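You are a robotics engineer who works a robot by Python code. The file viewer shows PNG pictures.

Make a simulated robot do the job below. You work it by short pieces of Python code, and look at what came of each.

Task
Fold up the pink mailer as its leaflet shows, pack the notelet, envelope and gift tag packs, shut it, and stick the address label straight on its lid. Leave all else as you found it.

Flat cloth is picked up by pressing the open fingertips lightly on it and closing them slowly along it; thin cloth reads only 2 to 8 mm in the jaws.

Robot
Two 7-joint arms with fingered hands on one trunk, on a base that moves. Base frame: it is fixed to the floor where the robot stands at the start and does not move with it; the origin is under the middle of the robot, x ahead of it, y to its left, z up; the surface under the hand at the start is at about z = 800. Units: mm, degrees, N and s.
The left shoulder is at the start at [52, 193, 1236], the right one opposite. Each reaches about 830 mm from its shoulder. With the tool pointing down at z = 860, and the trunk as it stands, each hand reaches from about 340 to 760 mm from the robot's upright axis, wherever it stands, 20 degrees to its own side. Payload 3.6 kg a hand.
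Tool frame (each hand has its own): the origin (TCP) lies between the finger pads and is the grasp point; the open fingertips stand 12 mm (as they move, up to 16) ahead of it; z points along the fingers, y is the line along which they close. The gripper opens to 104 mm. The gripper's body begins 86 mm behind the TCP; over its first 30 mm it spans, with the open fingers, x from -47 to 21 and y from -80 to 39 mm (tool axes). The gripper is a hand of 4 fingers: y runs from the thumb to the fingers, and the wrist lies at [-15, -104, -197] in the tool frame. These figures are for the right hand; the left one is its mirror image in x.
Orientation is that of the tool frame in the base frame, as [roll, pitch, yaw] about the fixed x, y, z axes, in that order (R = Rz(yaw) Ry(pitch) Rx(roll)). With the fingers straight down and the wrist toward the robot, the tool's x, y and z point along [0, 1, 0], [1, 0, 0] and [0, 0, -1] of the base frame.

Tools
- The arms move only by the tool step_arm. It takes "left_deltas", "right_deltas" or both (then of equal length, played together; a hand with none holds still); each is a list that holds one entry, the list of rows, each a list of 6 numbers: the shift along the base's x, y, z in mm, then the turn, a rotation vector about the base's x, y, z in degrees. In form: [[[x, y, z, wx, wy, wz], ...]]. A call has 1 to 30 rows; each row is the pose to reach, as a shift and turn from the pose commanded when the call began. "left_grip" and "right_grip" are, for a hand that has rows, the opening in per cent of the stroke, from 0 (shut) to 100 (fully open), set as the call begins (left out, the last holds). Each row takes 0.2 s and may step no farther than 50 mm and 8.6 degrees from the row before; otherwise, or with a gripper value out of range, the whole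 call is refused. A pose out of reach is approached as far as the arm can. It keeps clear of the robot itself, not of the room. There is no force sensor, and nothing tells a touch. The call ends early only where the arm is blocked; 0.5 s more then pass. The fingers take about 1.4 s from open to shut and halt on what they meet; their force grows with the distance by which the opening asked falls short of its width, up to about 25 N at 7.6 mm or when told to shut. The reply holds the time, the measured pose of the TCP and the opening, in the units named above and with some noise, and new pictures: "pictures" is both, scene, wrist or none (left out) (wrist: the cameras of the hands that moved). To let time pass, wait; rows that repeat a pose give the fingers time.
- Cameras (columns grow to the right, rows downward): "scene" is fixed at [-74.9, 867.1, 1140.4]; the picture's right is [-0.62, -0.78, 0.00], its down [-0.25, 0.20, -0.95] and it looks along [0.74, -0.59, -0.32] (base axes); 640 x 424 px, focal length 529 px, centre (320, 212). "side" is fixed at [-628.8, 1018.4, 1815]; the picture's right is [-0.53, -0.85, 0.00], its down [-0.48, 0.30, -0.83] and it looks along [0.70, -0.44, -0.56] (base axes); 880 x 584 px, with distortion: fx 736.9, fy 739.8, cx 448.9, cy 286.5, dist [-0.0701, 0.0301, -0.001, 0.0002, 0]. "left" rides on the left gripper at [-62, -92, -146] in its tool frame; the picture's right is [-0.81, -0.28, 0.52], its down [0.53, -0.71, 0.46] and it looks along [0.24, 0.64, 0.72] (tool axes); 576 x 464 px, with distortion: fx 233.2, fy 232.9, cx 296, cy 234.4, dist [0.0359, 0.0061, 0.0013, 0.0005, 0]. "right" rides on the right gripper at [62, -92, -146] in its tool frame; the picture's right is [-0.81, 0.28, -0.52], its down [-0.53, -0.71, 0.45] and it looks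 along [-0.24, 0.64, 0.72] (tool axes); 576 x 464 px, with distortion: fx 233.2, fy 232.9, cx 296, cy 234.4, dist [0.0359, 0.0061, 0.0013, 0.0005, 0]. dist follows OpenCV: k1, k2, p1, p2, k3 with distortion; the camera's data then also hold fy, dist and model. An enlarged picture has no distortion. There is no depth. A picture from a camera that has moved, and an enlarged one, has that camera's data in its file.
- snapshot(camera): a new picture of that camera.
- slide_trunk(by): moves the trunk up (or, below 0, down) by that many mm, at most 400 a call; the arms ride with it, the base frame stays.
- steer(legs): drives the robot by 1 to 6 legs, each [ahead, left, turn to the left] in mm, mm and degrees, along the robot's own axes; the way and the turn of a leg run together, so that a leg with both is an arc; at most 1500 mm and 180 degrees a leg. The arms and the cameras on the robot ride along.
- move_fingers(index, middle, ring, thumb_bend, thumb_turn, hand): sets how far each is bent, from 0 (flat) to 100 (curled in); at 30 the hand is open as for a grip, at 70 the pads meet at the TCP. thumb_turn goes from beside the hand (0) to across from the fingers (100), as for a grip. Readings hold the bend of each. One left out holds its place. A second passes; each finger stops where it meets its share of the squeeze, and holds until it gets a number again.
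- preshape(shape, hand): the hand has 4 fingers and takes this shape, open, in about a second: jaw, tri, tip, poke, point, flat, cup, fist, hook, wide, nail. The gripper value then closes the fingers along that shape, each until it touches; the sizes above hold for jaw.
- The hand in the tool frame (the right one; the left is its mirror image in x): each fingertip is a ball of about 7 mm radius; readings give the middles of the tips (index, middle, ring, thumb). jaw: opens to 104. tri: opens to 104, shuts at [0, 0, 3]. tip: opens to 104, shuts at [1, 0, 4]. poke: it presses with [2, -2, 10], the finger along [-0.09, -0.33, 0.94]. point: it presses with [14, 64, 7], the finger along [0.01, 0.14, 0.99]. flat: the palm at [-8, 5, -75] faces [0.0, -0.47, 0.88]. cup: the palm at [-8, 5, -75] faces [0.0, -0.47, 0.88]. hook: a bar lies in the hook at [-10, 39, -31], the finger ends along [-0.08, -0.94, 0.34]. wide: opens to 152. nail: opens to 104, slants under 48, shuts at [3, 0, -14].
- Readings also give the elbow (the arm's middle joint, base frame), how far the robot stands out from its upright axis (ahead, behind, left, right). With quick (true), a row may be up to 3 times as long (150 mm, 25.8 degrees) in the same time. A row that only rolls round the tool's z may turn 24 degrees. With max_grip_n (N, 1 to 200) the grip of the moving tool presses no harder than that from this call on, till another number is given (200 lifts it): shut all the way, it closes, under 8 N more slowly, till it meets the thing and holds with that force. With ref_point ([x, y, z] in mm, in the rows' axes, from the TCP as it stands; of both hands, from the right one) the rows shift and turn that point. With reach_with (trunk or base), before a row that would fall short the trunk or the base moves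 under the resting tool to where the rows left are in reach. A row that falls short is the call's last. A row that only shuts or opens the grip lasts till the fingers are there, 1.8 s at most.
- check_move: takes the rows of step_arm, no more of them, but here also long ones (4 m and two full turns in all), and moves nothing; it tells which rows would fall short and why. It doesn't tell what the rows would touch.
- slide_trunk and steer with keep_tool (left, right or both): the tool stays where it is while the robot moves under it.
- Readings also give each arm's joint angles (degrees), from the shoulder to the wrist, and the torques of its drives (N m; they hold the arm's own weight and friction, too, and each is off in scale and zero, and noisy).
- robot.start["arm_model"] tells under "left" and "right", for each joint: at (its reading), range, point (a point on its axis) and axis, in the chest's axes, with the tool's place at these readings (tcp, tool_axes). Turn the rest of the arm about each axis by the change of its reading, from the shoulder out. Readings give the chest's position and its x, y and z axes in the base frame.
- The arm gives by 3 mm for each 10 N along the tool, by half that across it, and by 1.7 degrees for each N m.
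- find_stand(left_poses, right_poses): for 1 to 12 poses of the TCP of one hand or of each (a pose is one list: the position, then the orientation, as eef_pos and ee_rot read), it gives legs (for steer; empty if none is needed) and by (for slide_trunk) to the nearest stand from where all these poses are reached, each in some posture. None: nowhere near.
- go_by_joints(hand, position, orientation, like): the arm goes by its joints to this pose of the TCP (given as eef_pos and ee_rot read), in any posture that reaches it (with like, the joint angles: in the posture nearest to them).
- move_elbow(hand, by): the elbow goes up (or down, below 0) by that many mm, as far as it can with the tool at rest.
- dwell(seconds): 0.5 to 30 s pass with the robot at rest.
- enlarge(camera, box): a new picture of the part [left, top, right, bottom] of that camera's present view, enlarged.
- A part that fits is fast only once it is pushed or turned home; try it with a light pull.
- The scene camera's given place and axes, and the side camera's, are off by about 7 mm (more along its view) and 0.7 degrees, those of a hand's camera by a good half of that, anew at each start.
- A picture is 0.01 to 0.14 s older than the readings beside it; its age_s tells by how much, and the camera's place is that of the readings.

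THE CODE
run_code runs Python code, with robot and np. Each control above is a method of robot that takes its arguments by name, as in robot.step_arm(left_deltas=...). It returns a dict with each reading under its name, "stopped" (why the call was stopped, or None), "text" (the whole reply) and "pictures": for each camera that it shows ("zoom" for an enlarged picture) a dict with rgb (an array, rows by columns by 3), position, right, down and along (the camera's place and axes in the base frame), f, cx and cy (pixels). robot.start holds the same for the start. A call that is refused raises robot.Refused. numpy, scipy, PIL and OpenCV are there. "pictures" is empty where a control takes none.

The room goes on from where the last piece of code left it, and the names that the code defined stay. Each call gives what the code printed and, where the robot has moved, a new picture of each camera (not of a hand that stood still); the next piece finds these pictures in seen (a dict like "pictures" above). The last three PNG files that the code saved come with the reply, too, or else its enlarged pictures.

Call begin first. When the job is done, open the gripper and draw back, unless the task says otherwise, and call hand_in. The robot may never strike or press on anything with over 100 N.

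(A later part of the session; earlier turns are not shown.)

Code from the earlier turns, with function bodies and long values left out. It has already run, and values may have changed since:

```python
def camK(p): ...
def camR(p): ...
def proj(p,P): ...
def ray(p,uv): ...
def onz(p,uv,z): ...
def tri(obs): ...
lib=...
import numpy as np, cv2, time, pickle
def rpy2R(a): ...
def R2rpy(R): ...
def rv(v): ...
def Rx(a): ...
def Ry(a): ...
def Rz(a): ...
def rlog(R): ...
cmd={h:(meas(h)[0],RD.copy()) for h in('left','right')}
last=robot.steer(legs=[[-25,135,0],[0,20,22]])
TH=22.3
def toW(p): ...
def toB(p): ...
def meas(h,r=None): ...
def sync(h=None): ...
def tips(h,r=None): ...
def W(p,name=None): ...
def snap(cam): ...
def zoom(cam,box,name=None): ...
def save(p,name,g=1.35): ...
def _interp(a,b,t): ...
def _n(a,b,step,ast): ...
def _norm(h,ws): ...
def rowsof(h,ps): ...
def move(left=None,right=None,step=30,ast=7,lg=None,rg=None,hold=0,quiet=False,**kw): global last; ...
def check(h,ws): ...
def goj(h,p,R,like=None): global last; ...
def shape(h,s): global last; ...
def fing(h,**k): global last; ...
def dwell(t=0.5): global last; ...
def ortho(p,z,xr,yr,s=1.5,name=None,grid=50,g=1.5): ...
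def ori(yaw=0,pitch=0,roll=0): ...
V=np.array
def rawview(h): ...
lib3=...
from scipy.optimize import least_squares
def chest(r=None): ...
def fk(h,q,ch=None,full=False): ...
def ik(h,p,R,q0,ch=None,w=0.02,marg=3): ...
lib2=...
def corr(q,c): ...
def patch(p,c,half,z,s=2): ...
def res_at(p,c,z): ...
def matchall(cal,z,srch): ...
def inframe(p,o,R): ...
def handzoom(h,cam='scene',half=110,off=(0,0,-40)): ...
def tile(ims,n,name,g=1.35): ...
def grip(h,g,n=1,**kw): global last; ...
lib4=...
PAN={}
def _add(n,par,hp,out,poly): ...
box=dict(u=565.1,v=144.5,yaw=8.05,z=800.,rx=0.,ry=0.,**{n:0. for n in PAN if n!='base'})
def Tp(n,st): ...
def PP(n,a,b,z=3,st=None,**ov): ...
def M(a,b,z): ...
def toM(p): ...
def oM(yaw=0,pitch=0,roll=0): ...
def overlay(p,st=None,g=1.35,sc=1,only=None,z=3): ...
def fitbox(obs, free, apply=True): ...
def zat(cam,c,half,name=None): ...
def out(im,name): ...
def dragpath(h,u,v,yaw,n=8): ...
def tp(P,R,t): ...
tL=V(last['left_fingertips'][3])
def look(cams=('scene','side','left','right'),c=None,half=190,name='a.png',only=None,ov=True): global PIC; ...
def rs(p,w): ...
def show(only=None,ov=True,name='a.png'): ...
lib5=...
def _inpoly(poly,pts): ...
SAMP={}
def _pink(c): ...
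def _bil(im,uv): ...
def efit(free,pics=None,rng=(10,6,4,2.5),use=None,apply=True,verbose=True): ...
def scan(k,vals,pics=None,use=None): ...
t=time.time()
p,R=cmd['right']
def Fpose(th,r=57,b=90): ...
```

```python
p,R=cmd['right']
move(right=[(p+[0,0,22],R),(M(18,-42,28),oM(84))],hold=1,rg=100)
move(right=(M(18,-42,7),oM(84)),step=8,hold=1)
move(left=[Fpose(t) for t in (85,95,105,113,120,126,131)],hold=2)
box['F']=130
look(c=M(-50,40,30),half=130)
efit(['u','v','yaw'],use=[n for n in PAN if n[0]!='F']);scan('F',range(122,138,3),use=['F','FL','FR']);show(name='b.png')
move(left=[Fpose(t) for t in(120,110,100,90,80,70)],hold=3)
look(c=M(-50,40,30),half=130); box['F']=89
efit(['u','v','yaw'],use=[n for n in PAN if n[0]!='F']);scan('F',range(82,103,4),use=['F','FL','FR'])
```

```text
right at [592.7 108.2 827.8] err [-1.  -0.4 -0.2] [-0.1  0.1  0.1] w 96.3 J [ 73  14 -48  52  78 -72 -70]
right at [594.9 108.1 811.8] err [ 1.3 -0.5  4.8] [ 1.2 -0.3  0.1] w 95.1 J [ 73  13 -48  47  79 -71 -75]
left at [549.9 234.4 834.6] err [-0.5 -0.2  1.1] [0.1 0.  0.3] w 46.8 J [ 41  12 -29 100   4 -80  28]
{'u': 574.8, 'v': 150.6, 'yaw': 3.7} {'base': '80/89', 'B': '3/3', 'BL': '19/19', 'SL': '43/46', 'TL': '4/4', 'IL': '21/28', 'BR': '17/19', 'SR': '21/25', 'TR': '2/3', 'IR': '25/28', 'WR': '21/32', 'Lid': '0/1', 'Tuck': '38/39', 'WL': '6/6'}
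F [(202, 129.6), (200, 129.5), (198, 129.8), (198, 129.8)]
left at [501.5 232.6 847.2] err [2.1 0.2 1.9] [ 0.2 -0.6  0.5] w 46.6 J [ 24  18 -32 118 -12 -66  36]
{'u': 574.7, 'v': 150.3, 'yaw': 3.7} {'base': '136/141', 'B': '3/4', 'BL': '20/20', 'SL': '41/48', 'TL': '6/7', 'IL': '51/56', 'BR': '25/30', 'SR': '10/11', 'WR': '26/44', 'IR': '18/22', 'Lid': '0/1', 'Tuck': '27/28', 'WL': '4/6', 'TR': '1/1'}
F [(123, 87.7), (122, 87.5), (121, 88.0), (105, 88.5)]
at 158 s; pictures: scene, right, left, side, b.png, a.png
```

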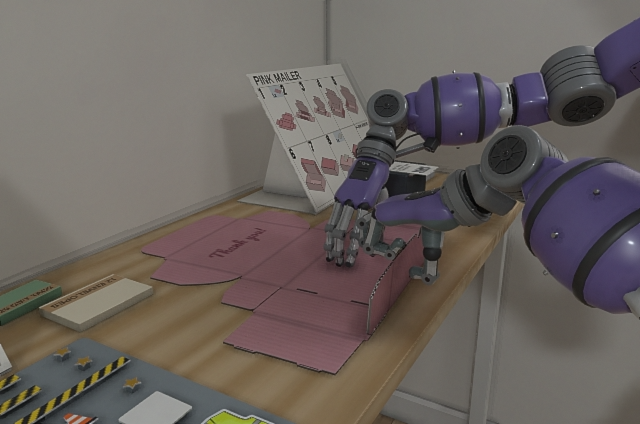

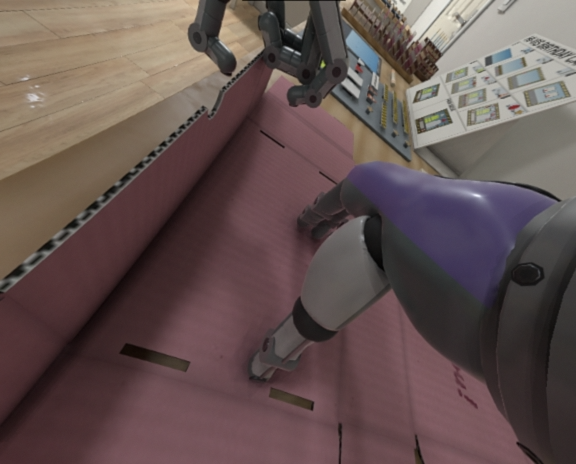

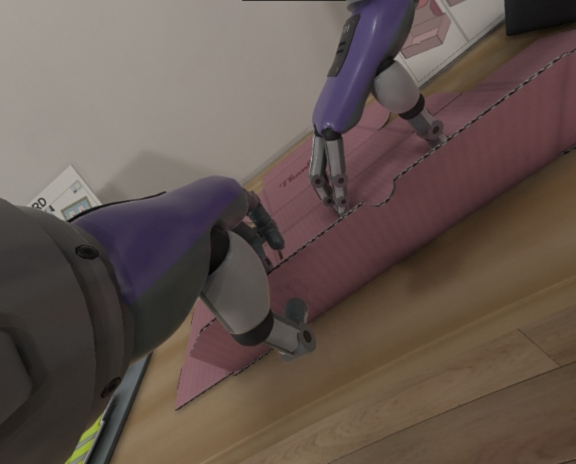

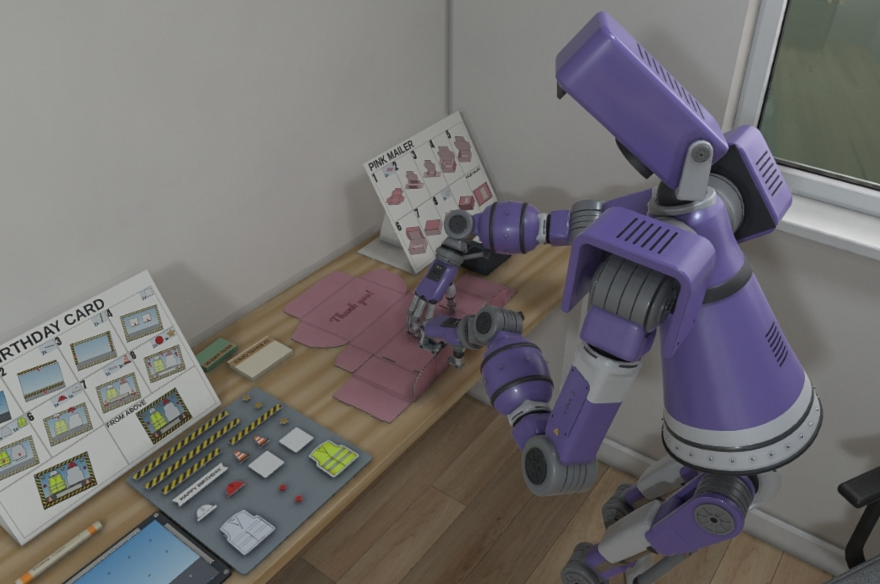

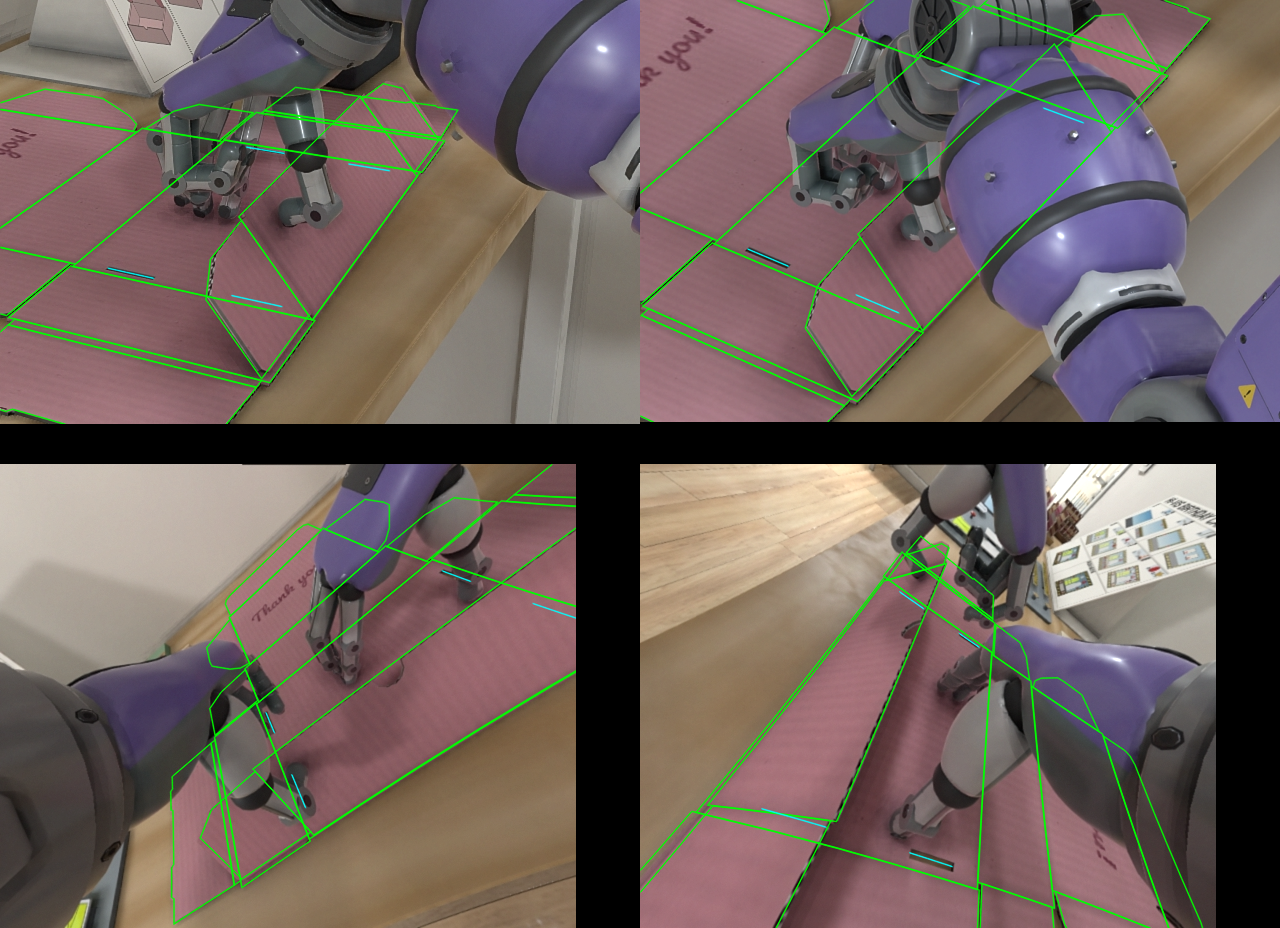

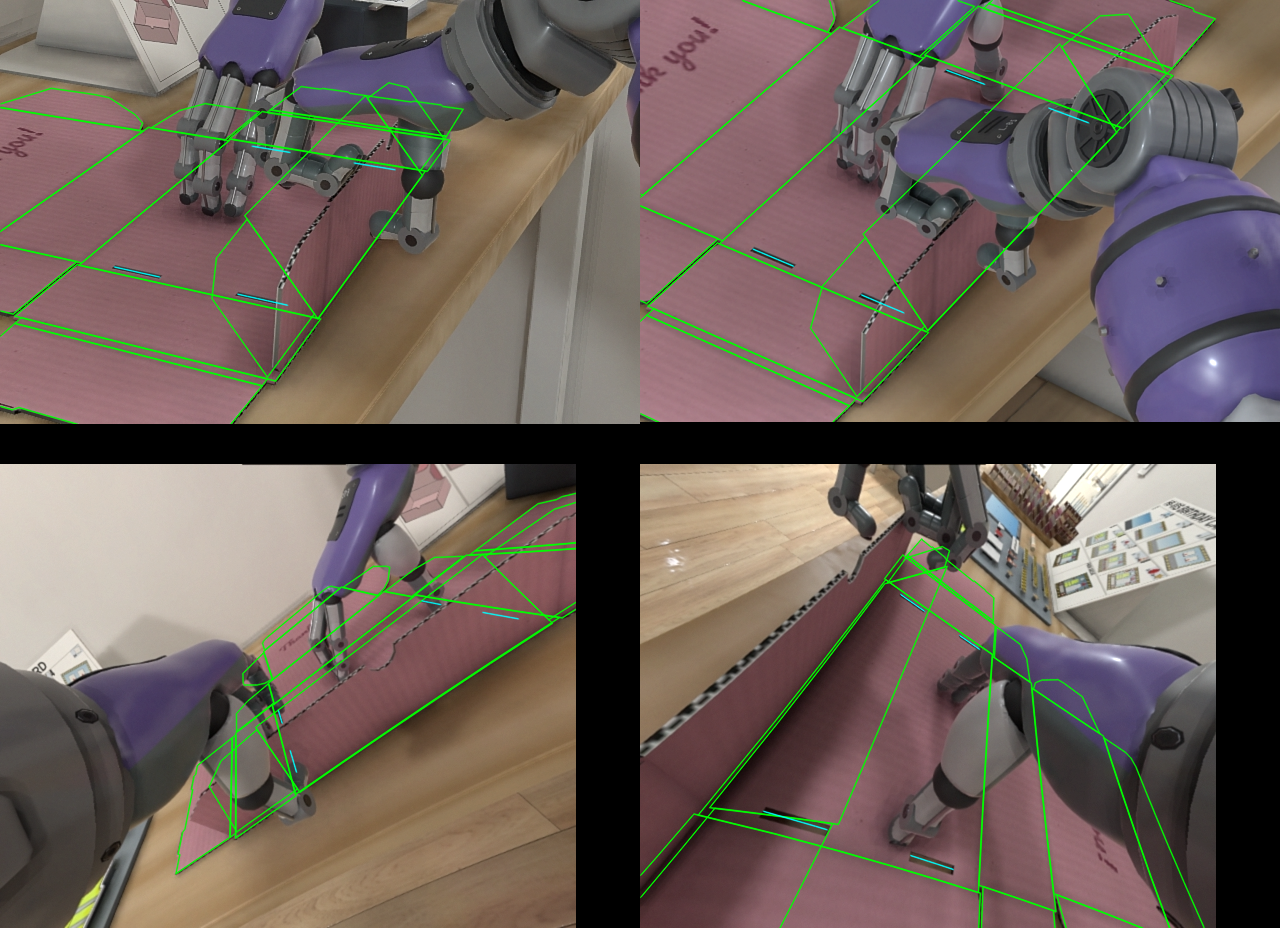

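```python
p,R=cmd['left'];q,Q=cmd['right']
move(left=[(p+[0,0,70],R),(V([480,430,960]),ori(-30,0))],right=[(q+[0,0,100],Q),(M(-40,-45,125),oM(40))],step=35)
shape('right','jaw')
move(right=(M(-78,-45,115),oM(0)),rg=50,hold=2)
move(right=(M(-78,-45,50),oM(0)),step=20,hold=2)
look(c=M(-50,-40,30),half=130)
```

```text
left at [479.7 428.9 959.3] err [-0.3 -1.1 -0.7] [ 0.1 -0.4  0.4] w 46.6 J [ 30  52  -2 119  61 -77  -3]
right at [538.3 101.4 926. ] err [ 0.7 -1.4  1. ] [ 0.1 -0.2 -0. ] w 99.1 J [ 64  31 -48 105  48 -73   8]
right jaw [30.0, 30.0, 30.0, 34.0, 98.0] [[5.9, 59.0, 3.0], [-10.7, 59.3, 4.0], [-27.5, 58.7, -0.8], [0.0, -60.3, 2.0]]
right at [501.4  99.5 913.8] err [ 1.7 -0.9 -1.2] [ 0.  -0.4  0.3] w 51.3 J [ 54  25 -49 118  14 -94  50]
right at [500.8 101.1 849.3] err [ 1.1  0.8 -0.7] [-0.1 -0.2 -0.1] w 51.5 J [ 49  25 -52 112   9 -84  52]
at 165 s; pictures: scene, right, left, side, a.png
```

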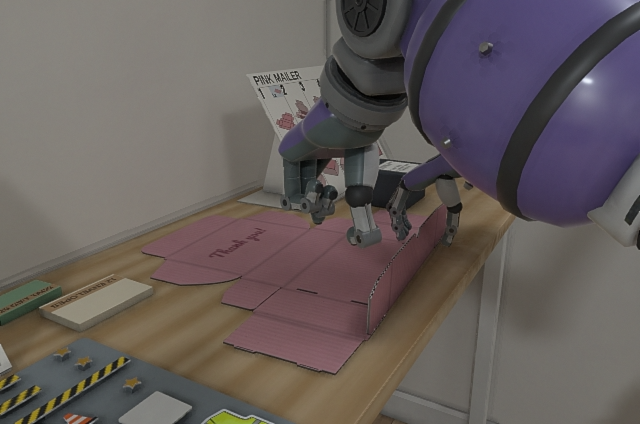

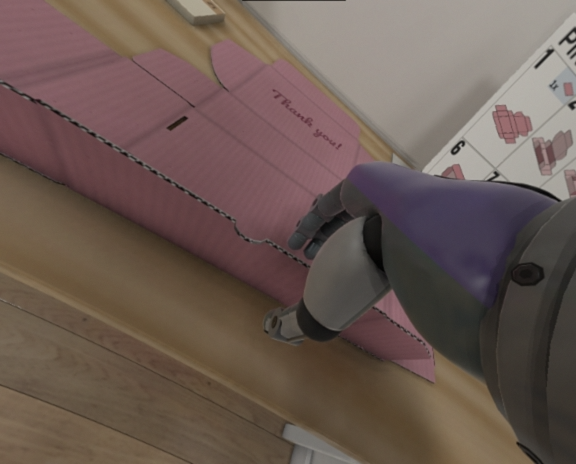

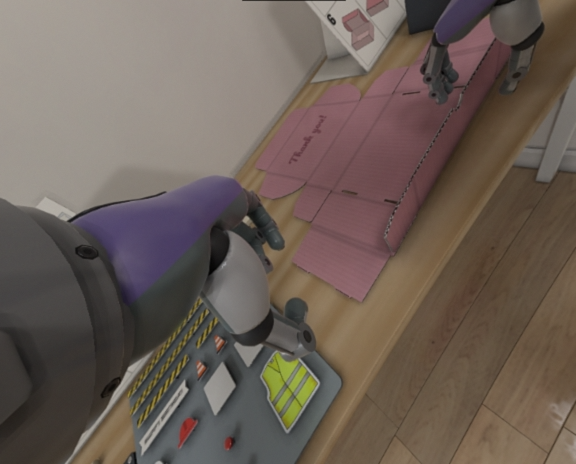

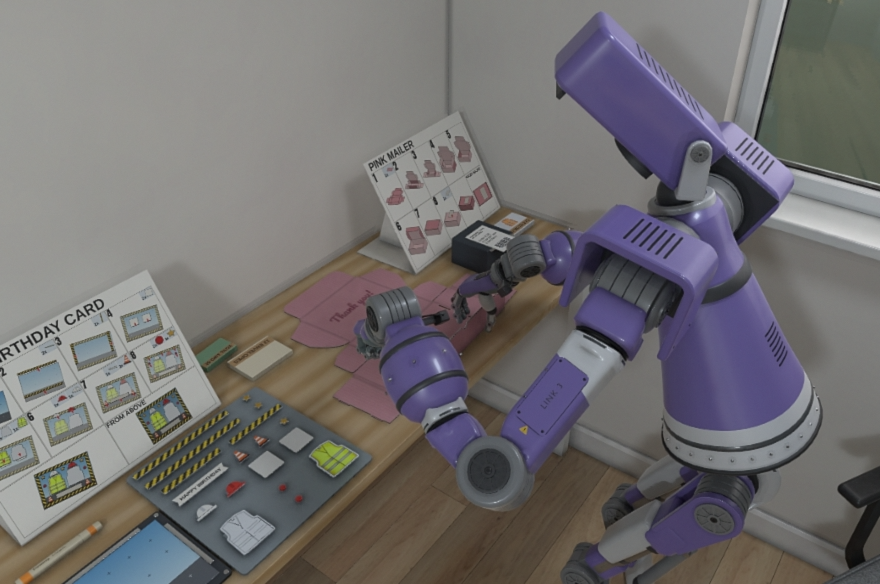

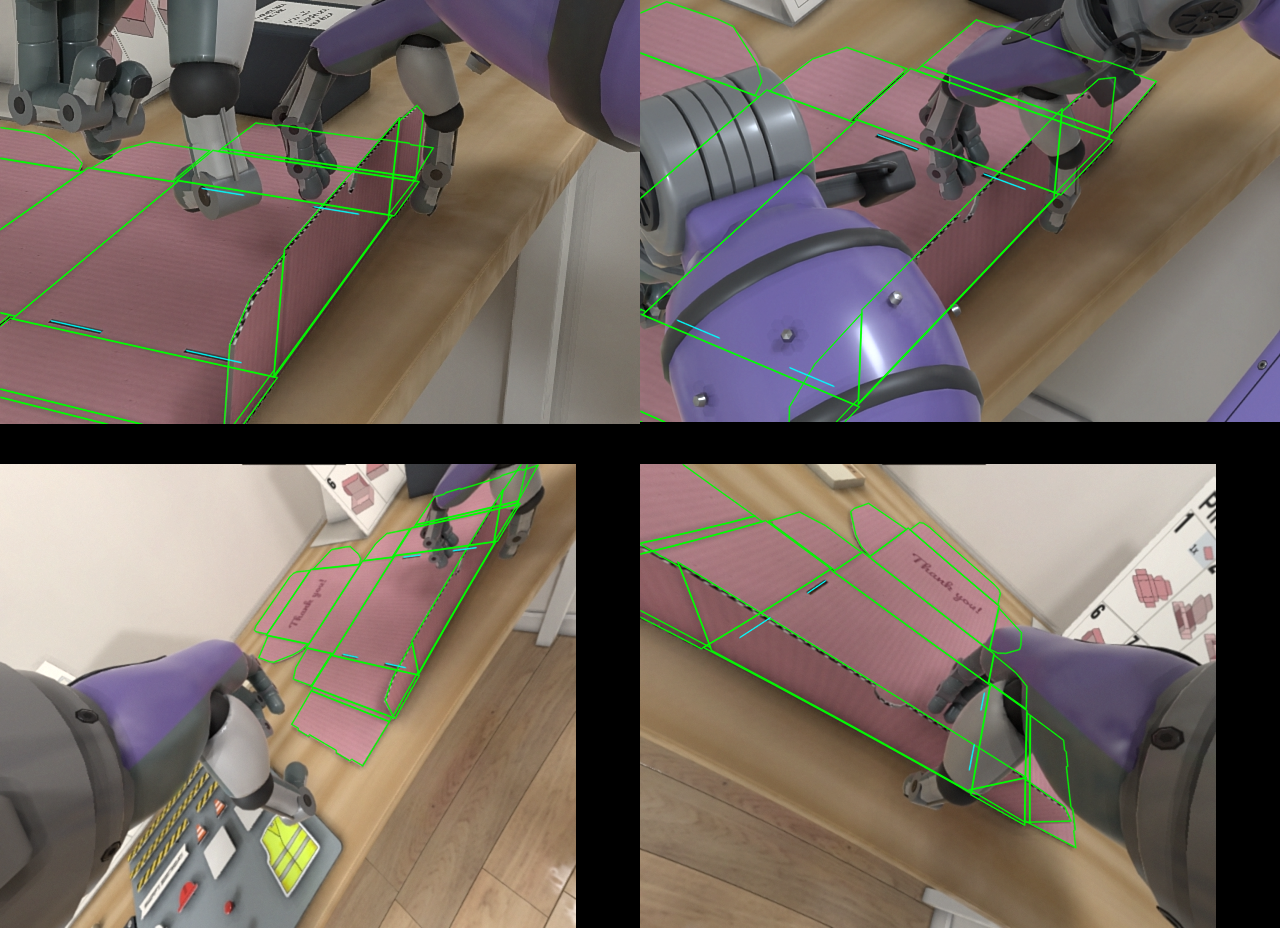

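```python
move(left=((430,520,1000),ori(-40,0)))
grip('right',0,max_grip_n=15)
move(right=dragpath('right',520,160,-0.7,8),hold=2)
box.update(u=520,v=160,yaw=-0.7)
look(c=M(50,0,30),half=190); efit(['u','v','yaw','F']); show(name='b.png')
P_flat=cmd['right']
def tilt(ang,piv=300):
    p,R=P_flat; c=M(piv,0,0); Q=rv(Rz(box['yaw'])@V([0,ang,0.])); return (c+Q@(p-c),Q@R)
move(right=[tilt(a) for a in(2,4,6,8,10)],hold=2)
look(c=M(50,0,30),half=190,ov=False)
```

```text
left at [430.3 518.1 999.6] err [ 0.3 -1.9 -0.4] [-0.  -0.5  0.4] w 46.6 J [ 14  60  24 114  84 -81 -26]
right grip 0 w 0.7 [71.0, 71.0, 71.0, 68.0, 100.0] [[5.8, 3.3, 4.3], [-10.7, 4.3, 3.0], [-27.0, 2.8, 0.9], [0.9, -10.3, 3.4]]
right at [441.5 114.6 848.6] err [ 0.1 -1.3 -1.4] [-0. -0. -0.] w 0.0 J [ 43  24 -55 121   0 -93  59]
{'u': 518.2, 'v': 155.5, 'yaw': -3.5, 'F': 90.8} {'base': '91/104', 'F': '62/77', 'B': '3/4', 'Lid': '6/7', 'Tuck': '132/135', 'FL': '38/51', 'BL': '69/73', 'SL': '37/39', 'TL': '4/5', 'IL': '78/82', 'WL': '70/102', 'FR': '39/53', 'BR': '55/55', 'SR': '30/32', 'IR': '41/46', 'WR': '49/60'}
right at [453.9 114.4 913.3] err [-1.9 -0.6 -0.9] [ 0.  -0.1 -0.1] w 0.0 J [  52   19  -47  120   17 -108   54]
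at 173 s; pictures: scene, right, left, side, b.png, a.png
```

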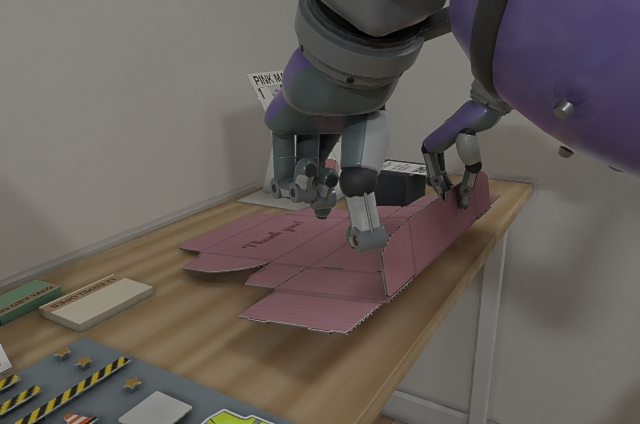

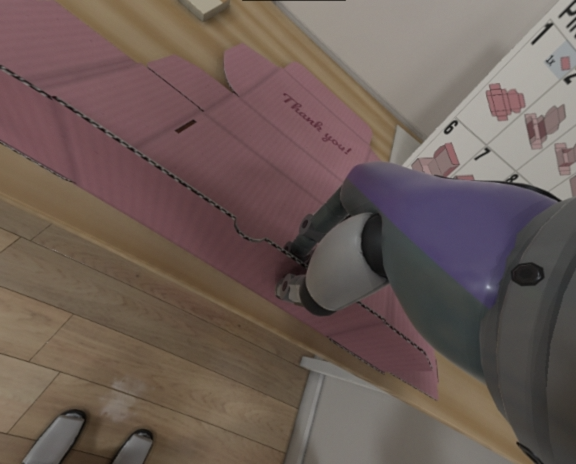

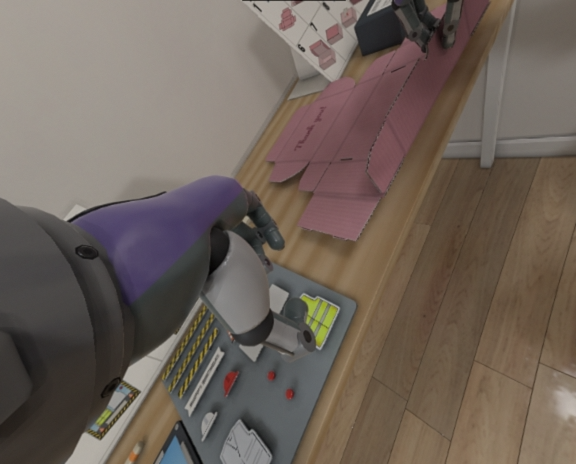

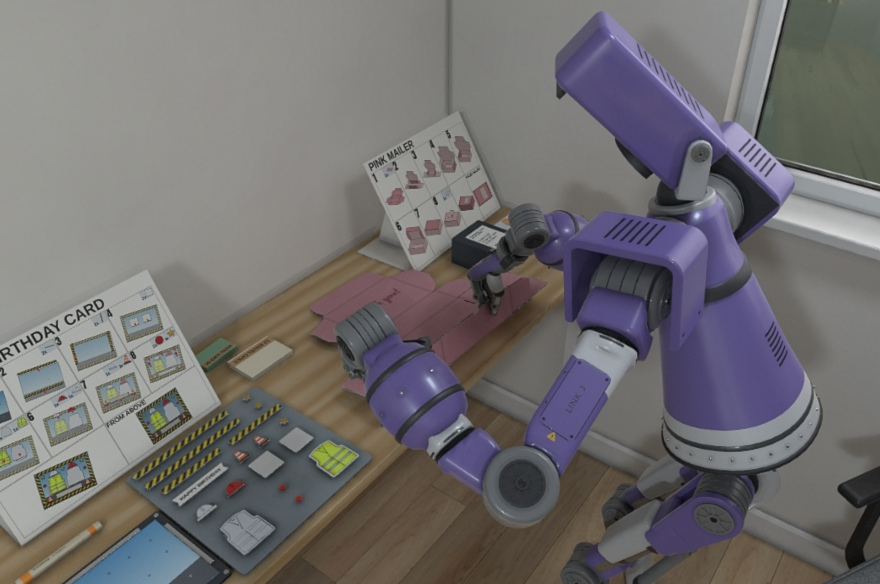

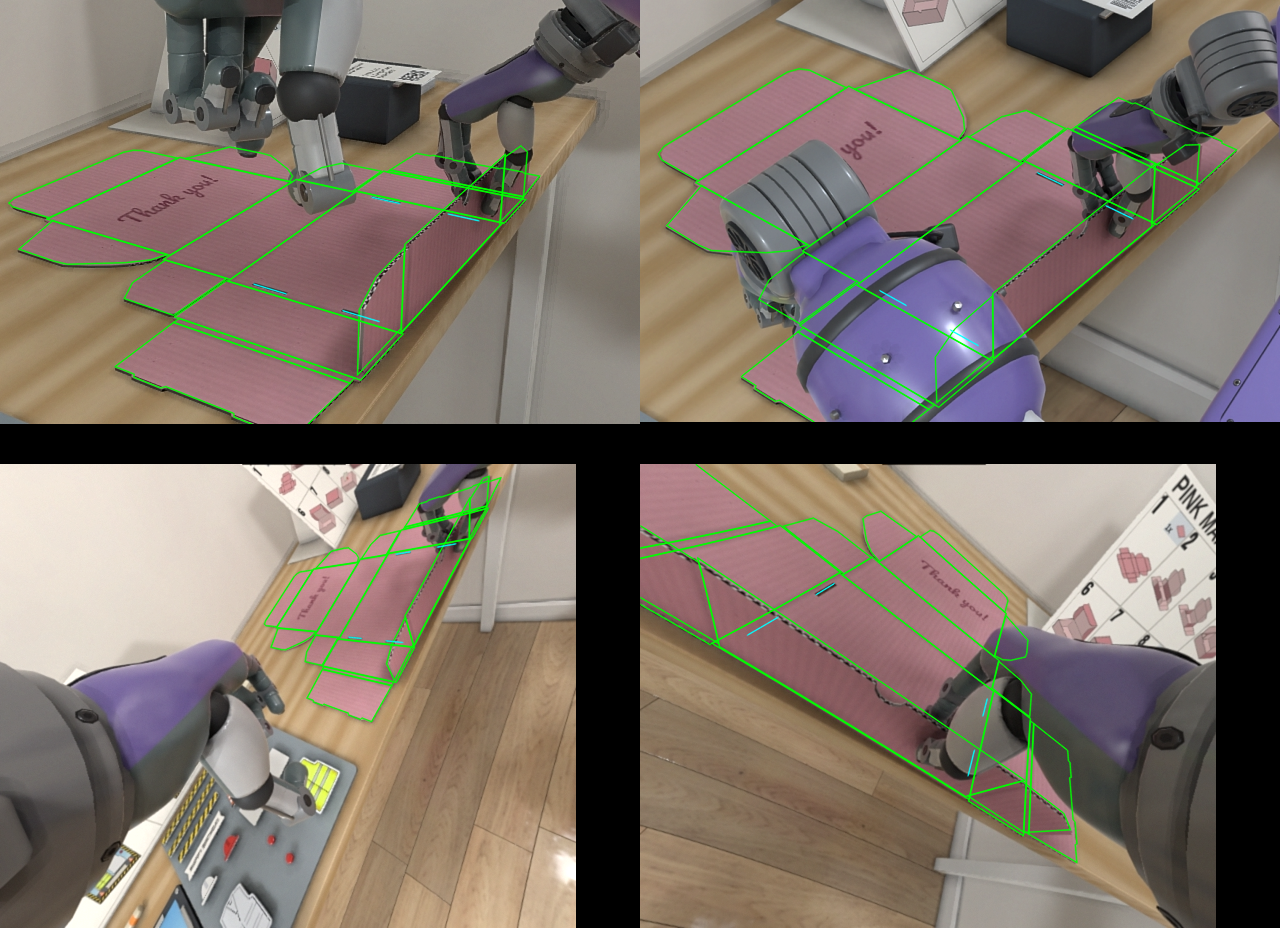

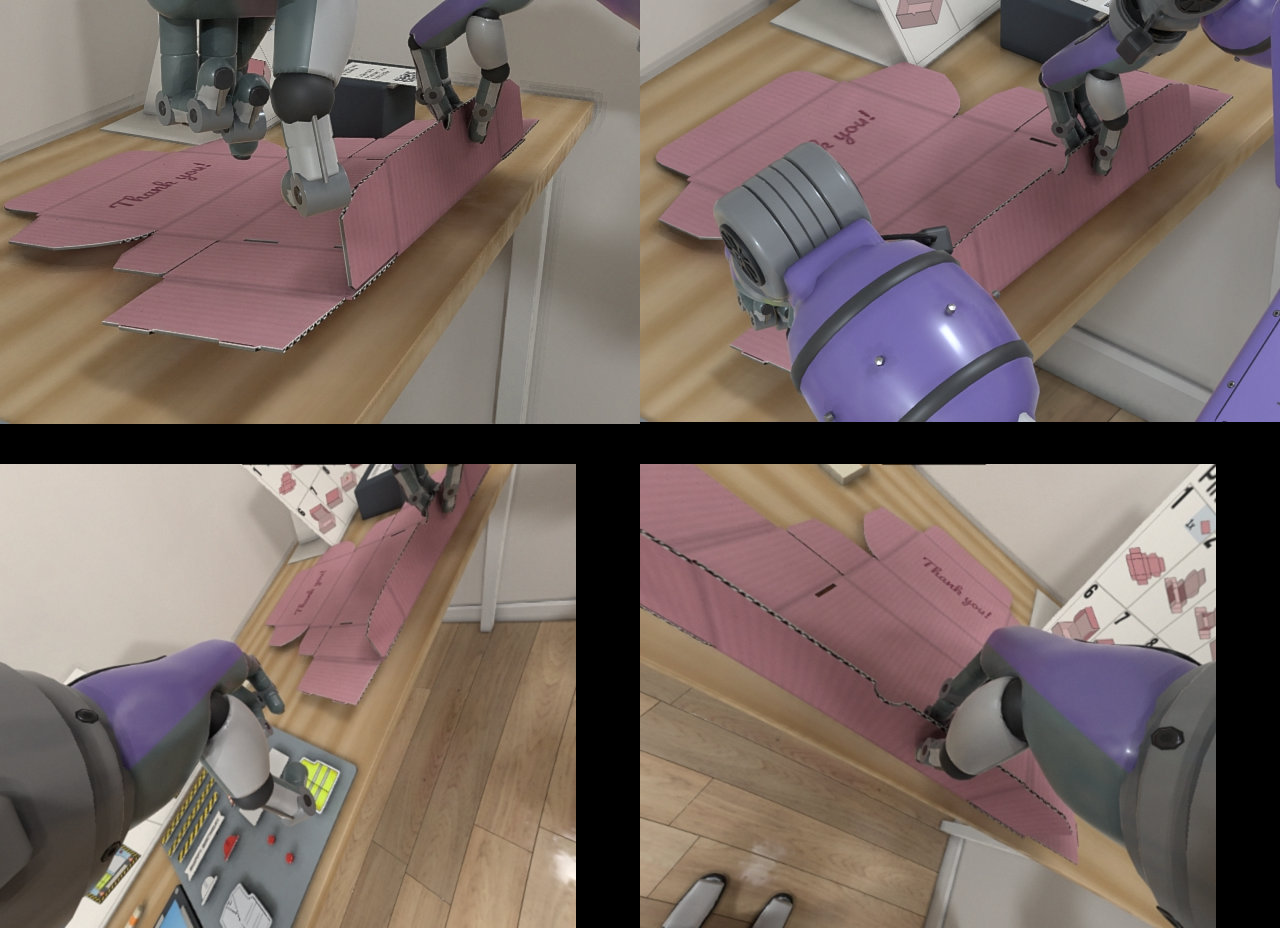

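```python
move(right=[tilt(a) for a in(8,6,4,2,0)],hold=2)
grip('right',40)
look(c=M(50,0,30),half=190); efit(['u','v','yaw','F']); show()
tI=V([-12.4,97,-25.7])
def reach(h,poses,du=0,dv=0,dz=0,q0=None):
    c,C=chest(); ch=(c+[du,dv,dz],C); q=V(q0 if q0 is not None else last[h+'_joint angles'],float)
    for p,R in poses:
        q,e=ik(h,p,R,q,ch); pts=fk(h,q,ch,True)[2]
        print(h,'tcp',p,'err %.1f'%e,np.round(q).astype(int),'elbow',pts[3],'wrist',pts[5])
for du,dz in((120,-80),(160,0)):
    print(du,dz)
    reach('left',[tp(M(240,100,11),oM(-78,22),tI),tp(M(160,100,90),oM(-85,25),tI),tp(M(85,100,110),oM(-90,25),tI),tp(M(30,100,95),oM(-90,25),tI)],du,0,dz)
    reach('right',[(M(-77,-45,50),oM(0,10)),(M(-77,-45,115),oM(0,0)),(M(30,-40,10),oM(80)),(M(-60,-60,10),oM(35,5))],du,0,dz)
```

```text
right at [441.5 116.8 848.4] err [ 0.1  0.8 -1.6] [ 0.  0. -0.] w 0.0 J [ 43  23 -55 121   0 -93  59]
right grip 40 w 39.5 [54.0, 54.0, 54.0, 54.0, 100.0] [[5.7, 26.8, 3.5], [-11.1, 27.7, 3.6], [-28.2, 28.3, 0.2], [0.3, -29.2, 3.0]]
{'u': 513.0, 'v': 161.0, 'yaw': 0.6, 'F': 91.8} {'base': '99/112', 'F': '68/80', 'B': '3/4', 'Lid': '6/7', 'Tuck': '144/147', 'FL': '37/48', 'BL': '67/74', 'SL': '28/45', 'TL': '3/3', 'IL': '65/65', 'WL': '57/100', 'FR': '38/49', 'BR': '43/51', 'SR': '42/46', 'TR': '2/2', 'IR': '53/54', 'WR': '64/85'}
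120 -80
left tcp [746.6 344.5 750.8] err 2.4 [  78   16    0   12   68  -83 -109] elbow [ 471.4  432.  1018.9] wrist [720.8 513.  896.1]
left tcp [676.8 340.5 825.7] err 38.6 [  86   19    0    5   68 -103 -112] elbow [ 483.7  443.6 1056. ] wrist [729.7 535.7 934.4]
left tcp [608.6 339.1 845.7] err 72.8 [  87   22  -76    5  143 -112 -114] elbow [ 480.   432.3 1037.3] wrist [722.8 542.1 924.1]
left tcp [553.6 338.5 830.7] err 0.0 [ 74  68 -78  96 143 -55 -97] elbow [ 321.2  623.2 1075.4] wrist [566.9 516.6 965.4]
right tcp [436.4 115.3 850. ] err 31.6 [  26   13  -67  141  -41 -112   47] elbow [238.  -83.6 848.4] wrist [ 307.6  143.9 1013.1]
right tcp [436.4 115.3 915. ] err 43.7 [  14  -20  -49  141  -57 -112    5] elbow [184.5  86.4 871.3] wrist [ 350.   160.6 1096.9]
right tcp [543.4 121.3 810. ] err 0.0 [  33   -7   -6  115   32 -112  -58] elbow [292.7   1.3 859.4] wrist [ 541.1   15.9 1007.3]
right tcp [453.6 100.4 810. ] err 20.4 [  1 -16  -8 141   8 -92 -37] elbow [128.6  49.  866.3] wrist [388.6  18.1 989.7]
160 0
left tcp [746.6 344.5 750.8] err 6.6 [  70   16    2   11   70  -79 -117] elbow [ 488.6  430.4 1060.9] wrist [715.6 510.  899.7]
left tcp [676.8 340.5 825.7] err 37.5 [  76   19    2    5   69  -99 -120] elbow [ 501.9  445.2 1090.1] wrist [723.3 538.1 928.3]
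left tcp [608.6 339.1 845.7] err 70.1 [  74   20    2    5   68 -111 -123] elbow [ 494.9  450.  1081.7] wrist [709.1 547.2 912.8]
left tcp [553.6 338.5 830.7] err 90.4 [  69   23  -66    5  138 -112 -129] elbow [ 473.2  441.  1046.2] wrist [669.  556.9 867.2]
right tcp [436.4 115.3 850. ] err 0.0 [ 23  31 -78 140 -39 -97  70] elbow [ 256.8 -178.5  955.6] wrist [ 299.5   98.9 1026.2]
right tcp [436.4 115.3 915. ] err 35.6 [  12    3  -58  141  -44 -112   33] elbow [210.2 -34.1 925.4] wrist [ 346.6  150.7 1101.6]
right tcp [543.4 121.3 810. ] err 0.0 [ 26  17 -25 113  46 -84 -47] elbow [ 294.5 -118.7  937.6] wrist [ 541.1   15.9 1007.3]
right tcp [453.6 100.4 810. ] err 0.0 [-15   0 -14 137  11 -64 -29] elbow [ 80.  -32.6 969.8] wrist [363.7  17.7 997.4]
at 176 s; pictures: scene, right, side, a.png
```

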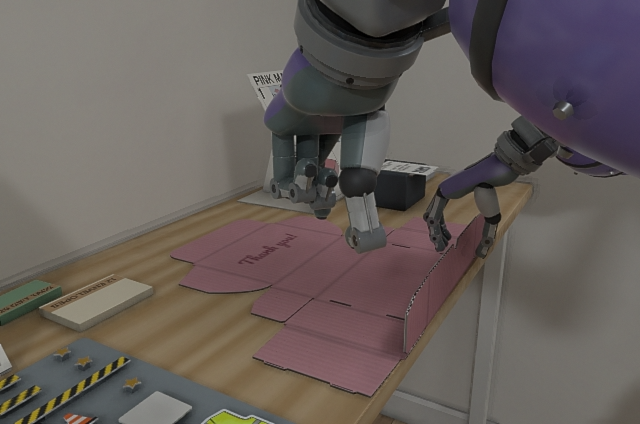

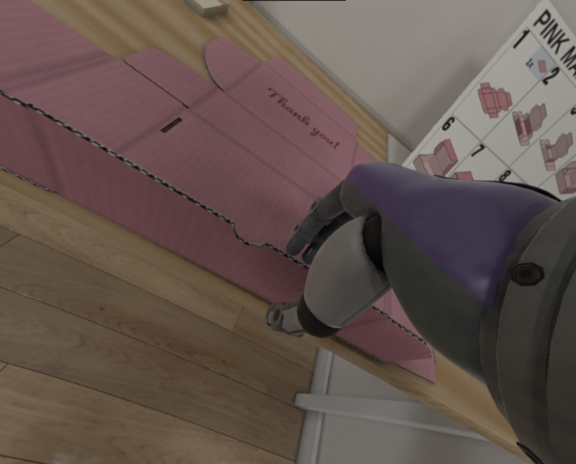

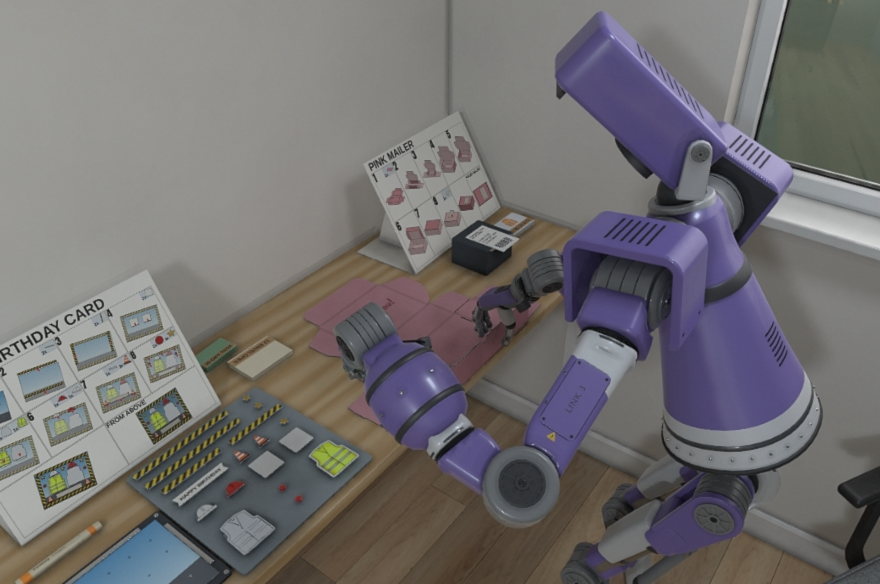

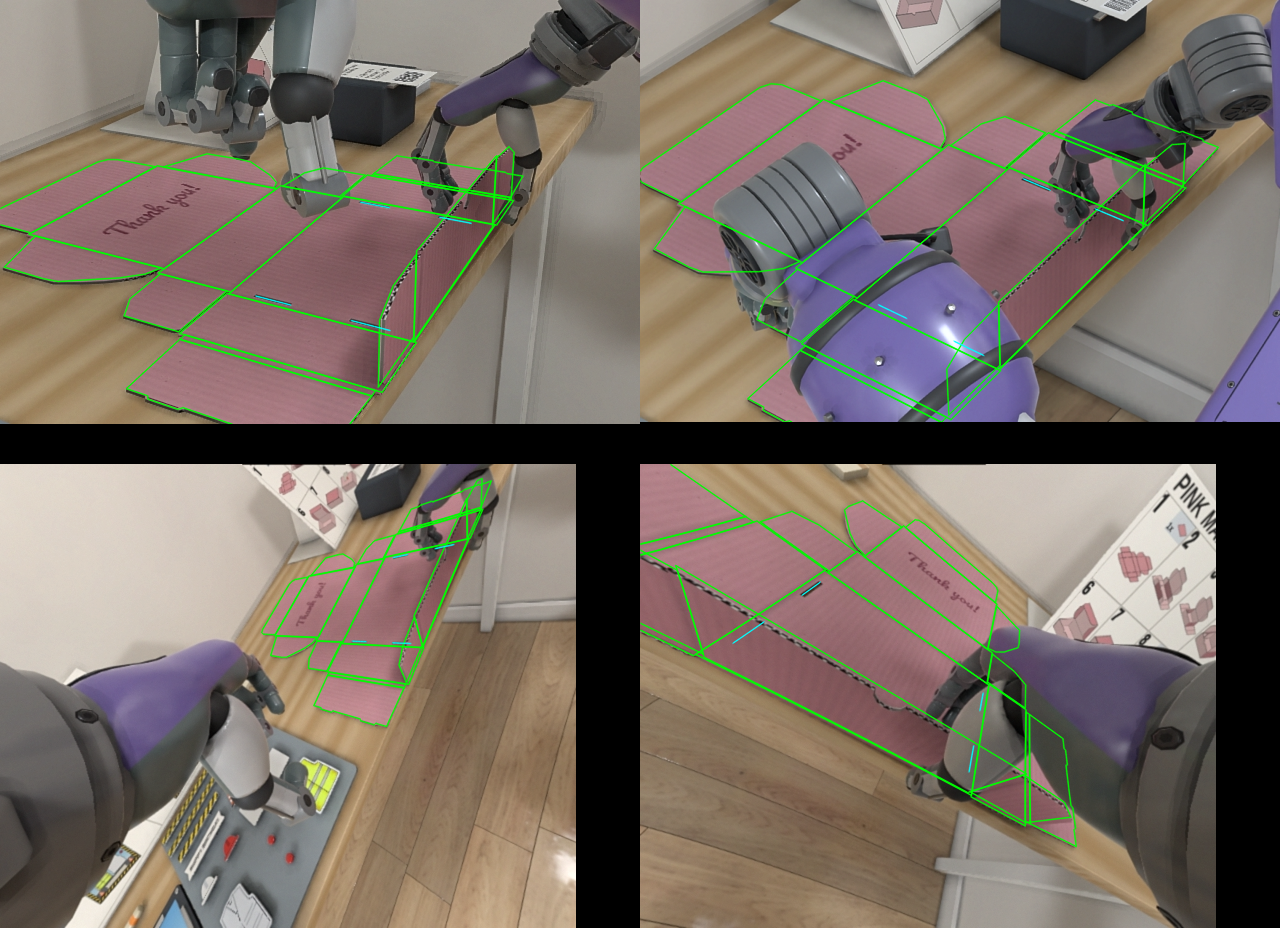

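```python
def stand():
    x,y,h=last['robot x, y, heading']; p=toW([x,y,0]); return V([p[0],p[1],h-TH])
def goto(u,v,hd,**kw):
    global last
    s=stand(); d=V([u-s[0],v-s[1],0])@Rz(s[2]); legs=[]
    if np.hypot(d[0],d[1])>3: legs.append([float(d[0]),float(d[1]),0])
    if abs(hd-s[2])>.7: legs.append([0,0,float(hd-s[2])])
    last=robot.steer(legs=legs,**kw); sync(); print('stand',stand(),last['stopped'],[(k,last[k]) for k in last if k not in robot.start])
def trunk(by,**kw):
    global last
    last=robot.slide_trunk(by=by,**kw); sync(); print('chest',chest()[0],last['trunk travel left (down, up)'],last['stopped'])
def reach(h,poses,st=None,dz=0,q0=None):
    c,C=chest(); s=stand()
    if st is not None:
        Q=Rz(st[2]-s[2]); c=V([st[0],st[1],0])+Q@(c-V([s[0],s[1],0])); C=Q@C
    ch=(c+[0,0,dz],C); q=V(q0 if q0 is not None else last[h+'_joint angles'],float)
    for p,R in poses:
        q=q.copy(); q[3]=max(q[3],50)
        q,e=ik(h,p,R,q,ch); pts=fk(h,q,ch,True)[2]
        print(h,'tcp',p,'err %.1f'%e,np.round(q).astype(int),'elbow',pts[3],'wrist',pts[5])
st=(165,260,-25)
reach('left',[tp(M(240,100,11),oM(-78,22),tI),tp(M(160,100,90),oM(-85,25),tI),tp(M(85,100,110),oM(-90,25),tI),tp(M(30,100,95),oM(-90,25),tI)],st)
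reach('right',[(M(-77,-45,50),oM(0,10)),(M(-77,-45,115),oM(0,0)),(M(30,-40,10),oM(80)),(M(-60,-60,10),oM(35,5))],st)
p,R=cmd['right']; move(right=(p+[0,0,85],ori(0,8)))
goto(*st)
```

```text
left tcp [746.6 344.5 750.8] err 0.0 [ 36  28  10  56  86 -72 -93] elbow [447.5 509.5 980.4] wrist [724.1 514.3 894.7]
left tcp [676.8 340.5 825.7] err 0.0 [ 20  31  15  86  91 -78 -80] elbow [387.2 552.7 972.4] wrist [674.5 519.1 960.4]
left tcp [608.6 339.1 845.7] err 0.0 [  9  30  19 101  93 -80 -77] elbow [338.  573.6 972.2] wrist [621.9 517.2 980.4]
left tcp [553.6 338.5 830.7] err 0.0 [ -1  26  22 109  91 -78 -79] elbow [283.8 577.2 971.6] wrist [566.9 516.6 965.4]
right tcp [436.4 115.3 850. ] err 0.0 [ 33  39 -69 138 -12 -74  53] elbow [ 117.3 -122.   983.8] wrist [ 299.5   98.9 1026.2]
right tcp [436.4 115.3 915. ] err 15.5 [  48   29  -63  141   14 -100   49] elbow [ 205.9 -111.5  986.2] wrist [ 353.4  103.5 1111.7]
right tcp [543.4 121.3 810. ] err 0.0 [ 53  16 -49  89  66 -79 -60] elbow [266.7 -74.2 988. ] wrist [ 541.1   15.9 1007.3]
right tcp [453.6 100.4 810. ] err 0.0 [ 14  21 -26 124  34 -69 -27] elbow [ 82.9 -21.5 939.2] wrist [363.7  17.7 997.4]
right at [443.  112.6 934.1] err [ 1.5 -3.3 -0.9] [-0.1  0.2  0.1] w 40.1 J [  48   23  -54  133   -2 -103   57]
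stand [164.7 260.1 -25.3] None []
at 180 s; pictures: scene, right, left, side
```

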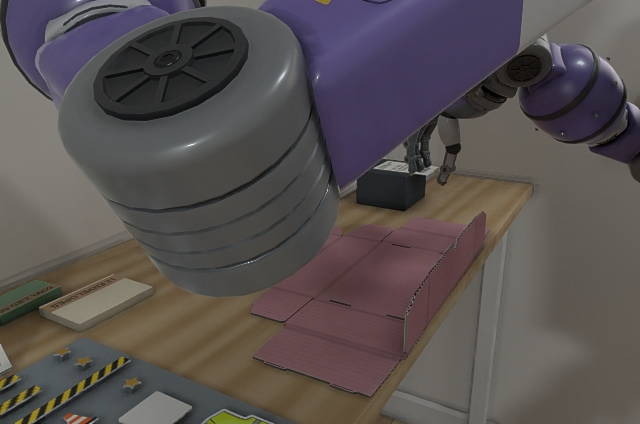

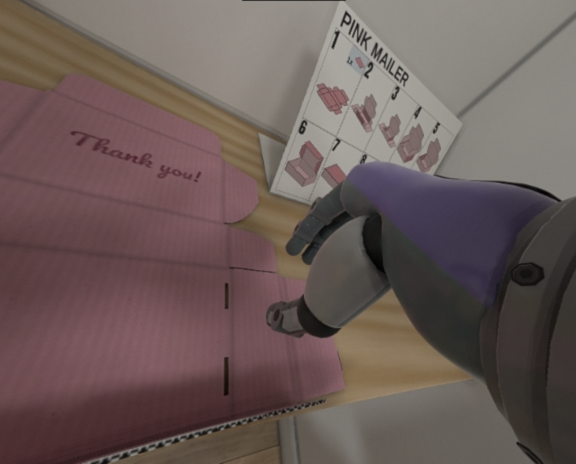

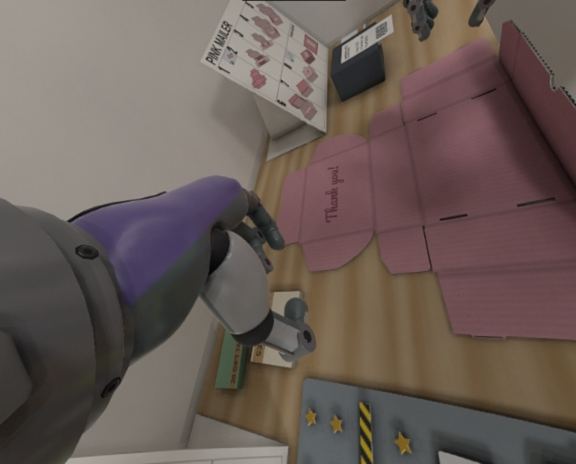

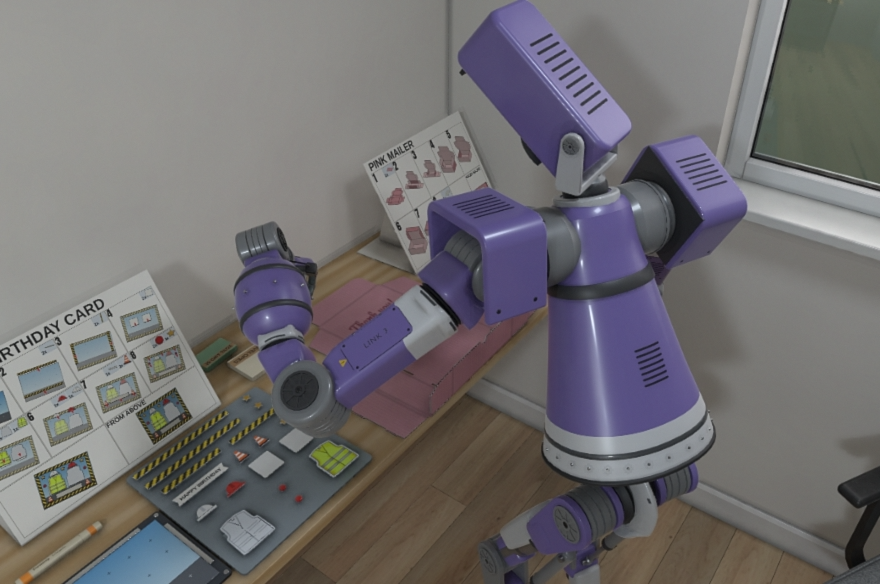

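```python
shape('left','flat'); fing('left',index=0,middle=0,ring=0,thumb_turn=0,thumb_bend=20); dwell(2)
print(last['left_fingertips']); tI=V(last['left_fingertips'][0])
move(left=tp(M(230,200,110),oM(-78,15),tI),right=(M(-75,-45,115),oM(0,10)),step=35,hold=1)
move(left=tp(M(230,200,40),oM(-78,20),tI),right=(M(-75.5,-45,50),oM(0,10)),step=20,hold=2)
print(toM(tips('left')))
look(c=M(150,150,30),half=190)
```

```text
left flat [2.0, 2.0, 4.0, 34.0, 17.0] [[-11.7, 94.5, -21.1], [11.1, 102.7, -17.2], [32.9, 93.1, -18.4], [-48.1, 52.3, -46.9]]
left [0.0, 0.0, 0.0, 28.0, 0.0] [[-11.8, 95.8, -24.2], [11.0, 106.2, -19.6], [33.0, 98.1, -24.5], [-107.3, -31.2, -82.0]]
[[-11.8, 95.8, -24.2], [11.0, 106.2, -19.6], [33.0, 98.1, -24.5], [-107.9, -35.8, -84.5]]
!! None [('right hand out of reach, approached as far as the arm can', 'row 5 (row 5: joint 4 at its end (1 is at the shoulder); short by 22.0 mm and 5.0 degrees)')]
left at [733.8 449.1 863.4] err [0. 0. 0.] [0. 0. 0.] w 159.1 J [ 24  48  14  75  95 -78 -77]
right at [454.5 103.6 916. ] err [0. 0. 0.] [0. 0. 0.] w 40.1 J [ 41  32 -63 144  -3 -91  51]
left at [734.4 448.5 785.8] err [-0.3  2.8  1.3] [ 0.4  0.2 -0.2] w 159.1 J [ 30  41  12  56  96 -78 -95]
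right at [440.  114.  851.3] err [ 2.  -1.3  1.3] [ 0.  -0.3 -0.1] w 40.1 J [ 35  38 -69 137 -10 -74  53]
[[229.7 202.4  40.8]
 [254.3 196.   39.9]
 [273.9 209.6  41.7]
 [106.1 323.9  53.6]]
at 188 s; pictures: scene, right, left, side, a.png
```

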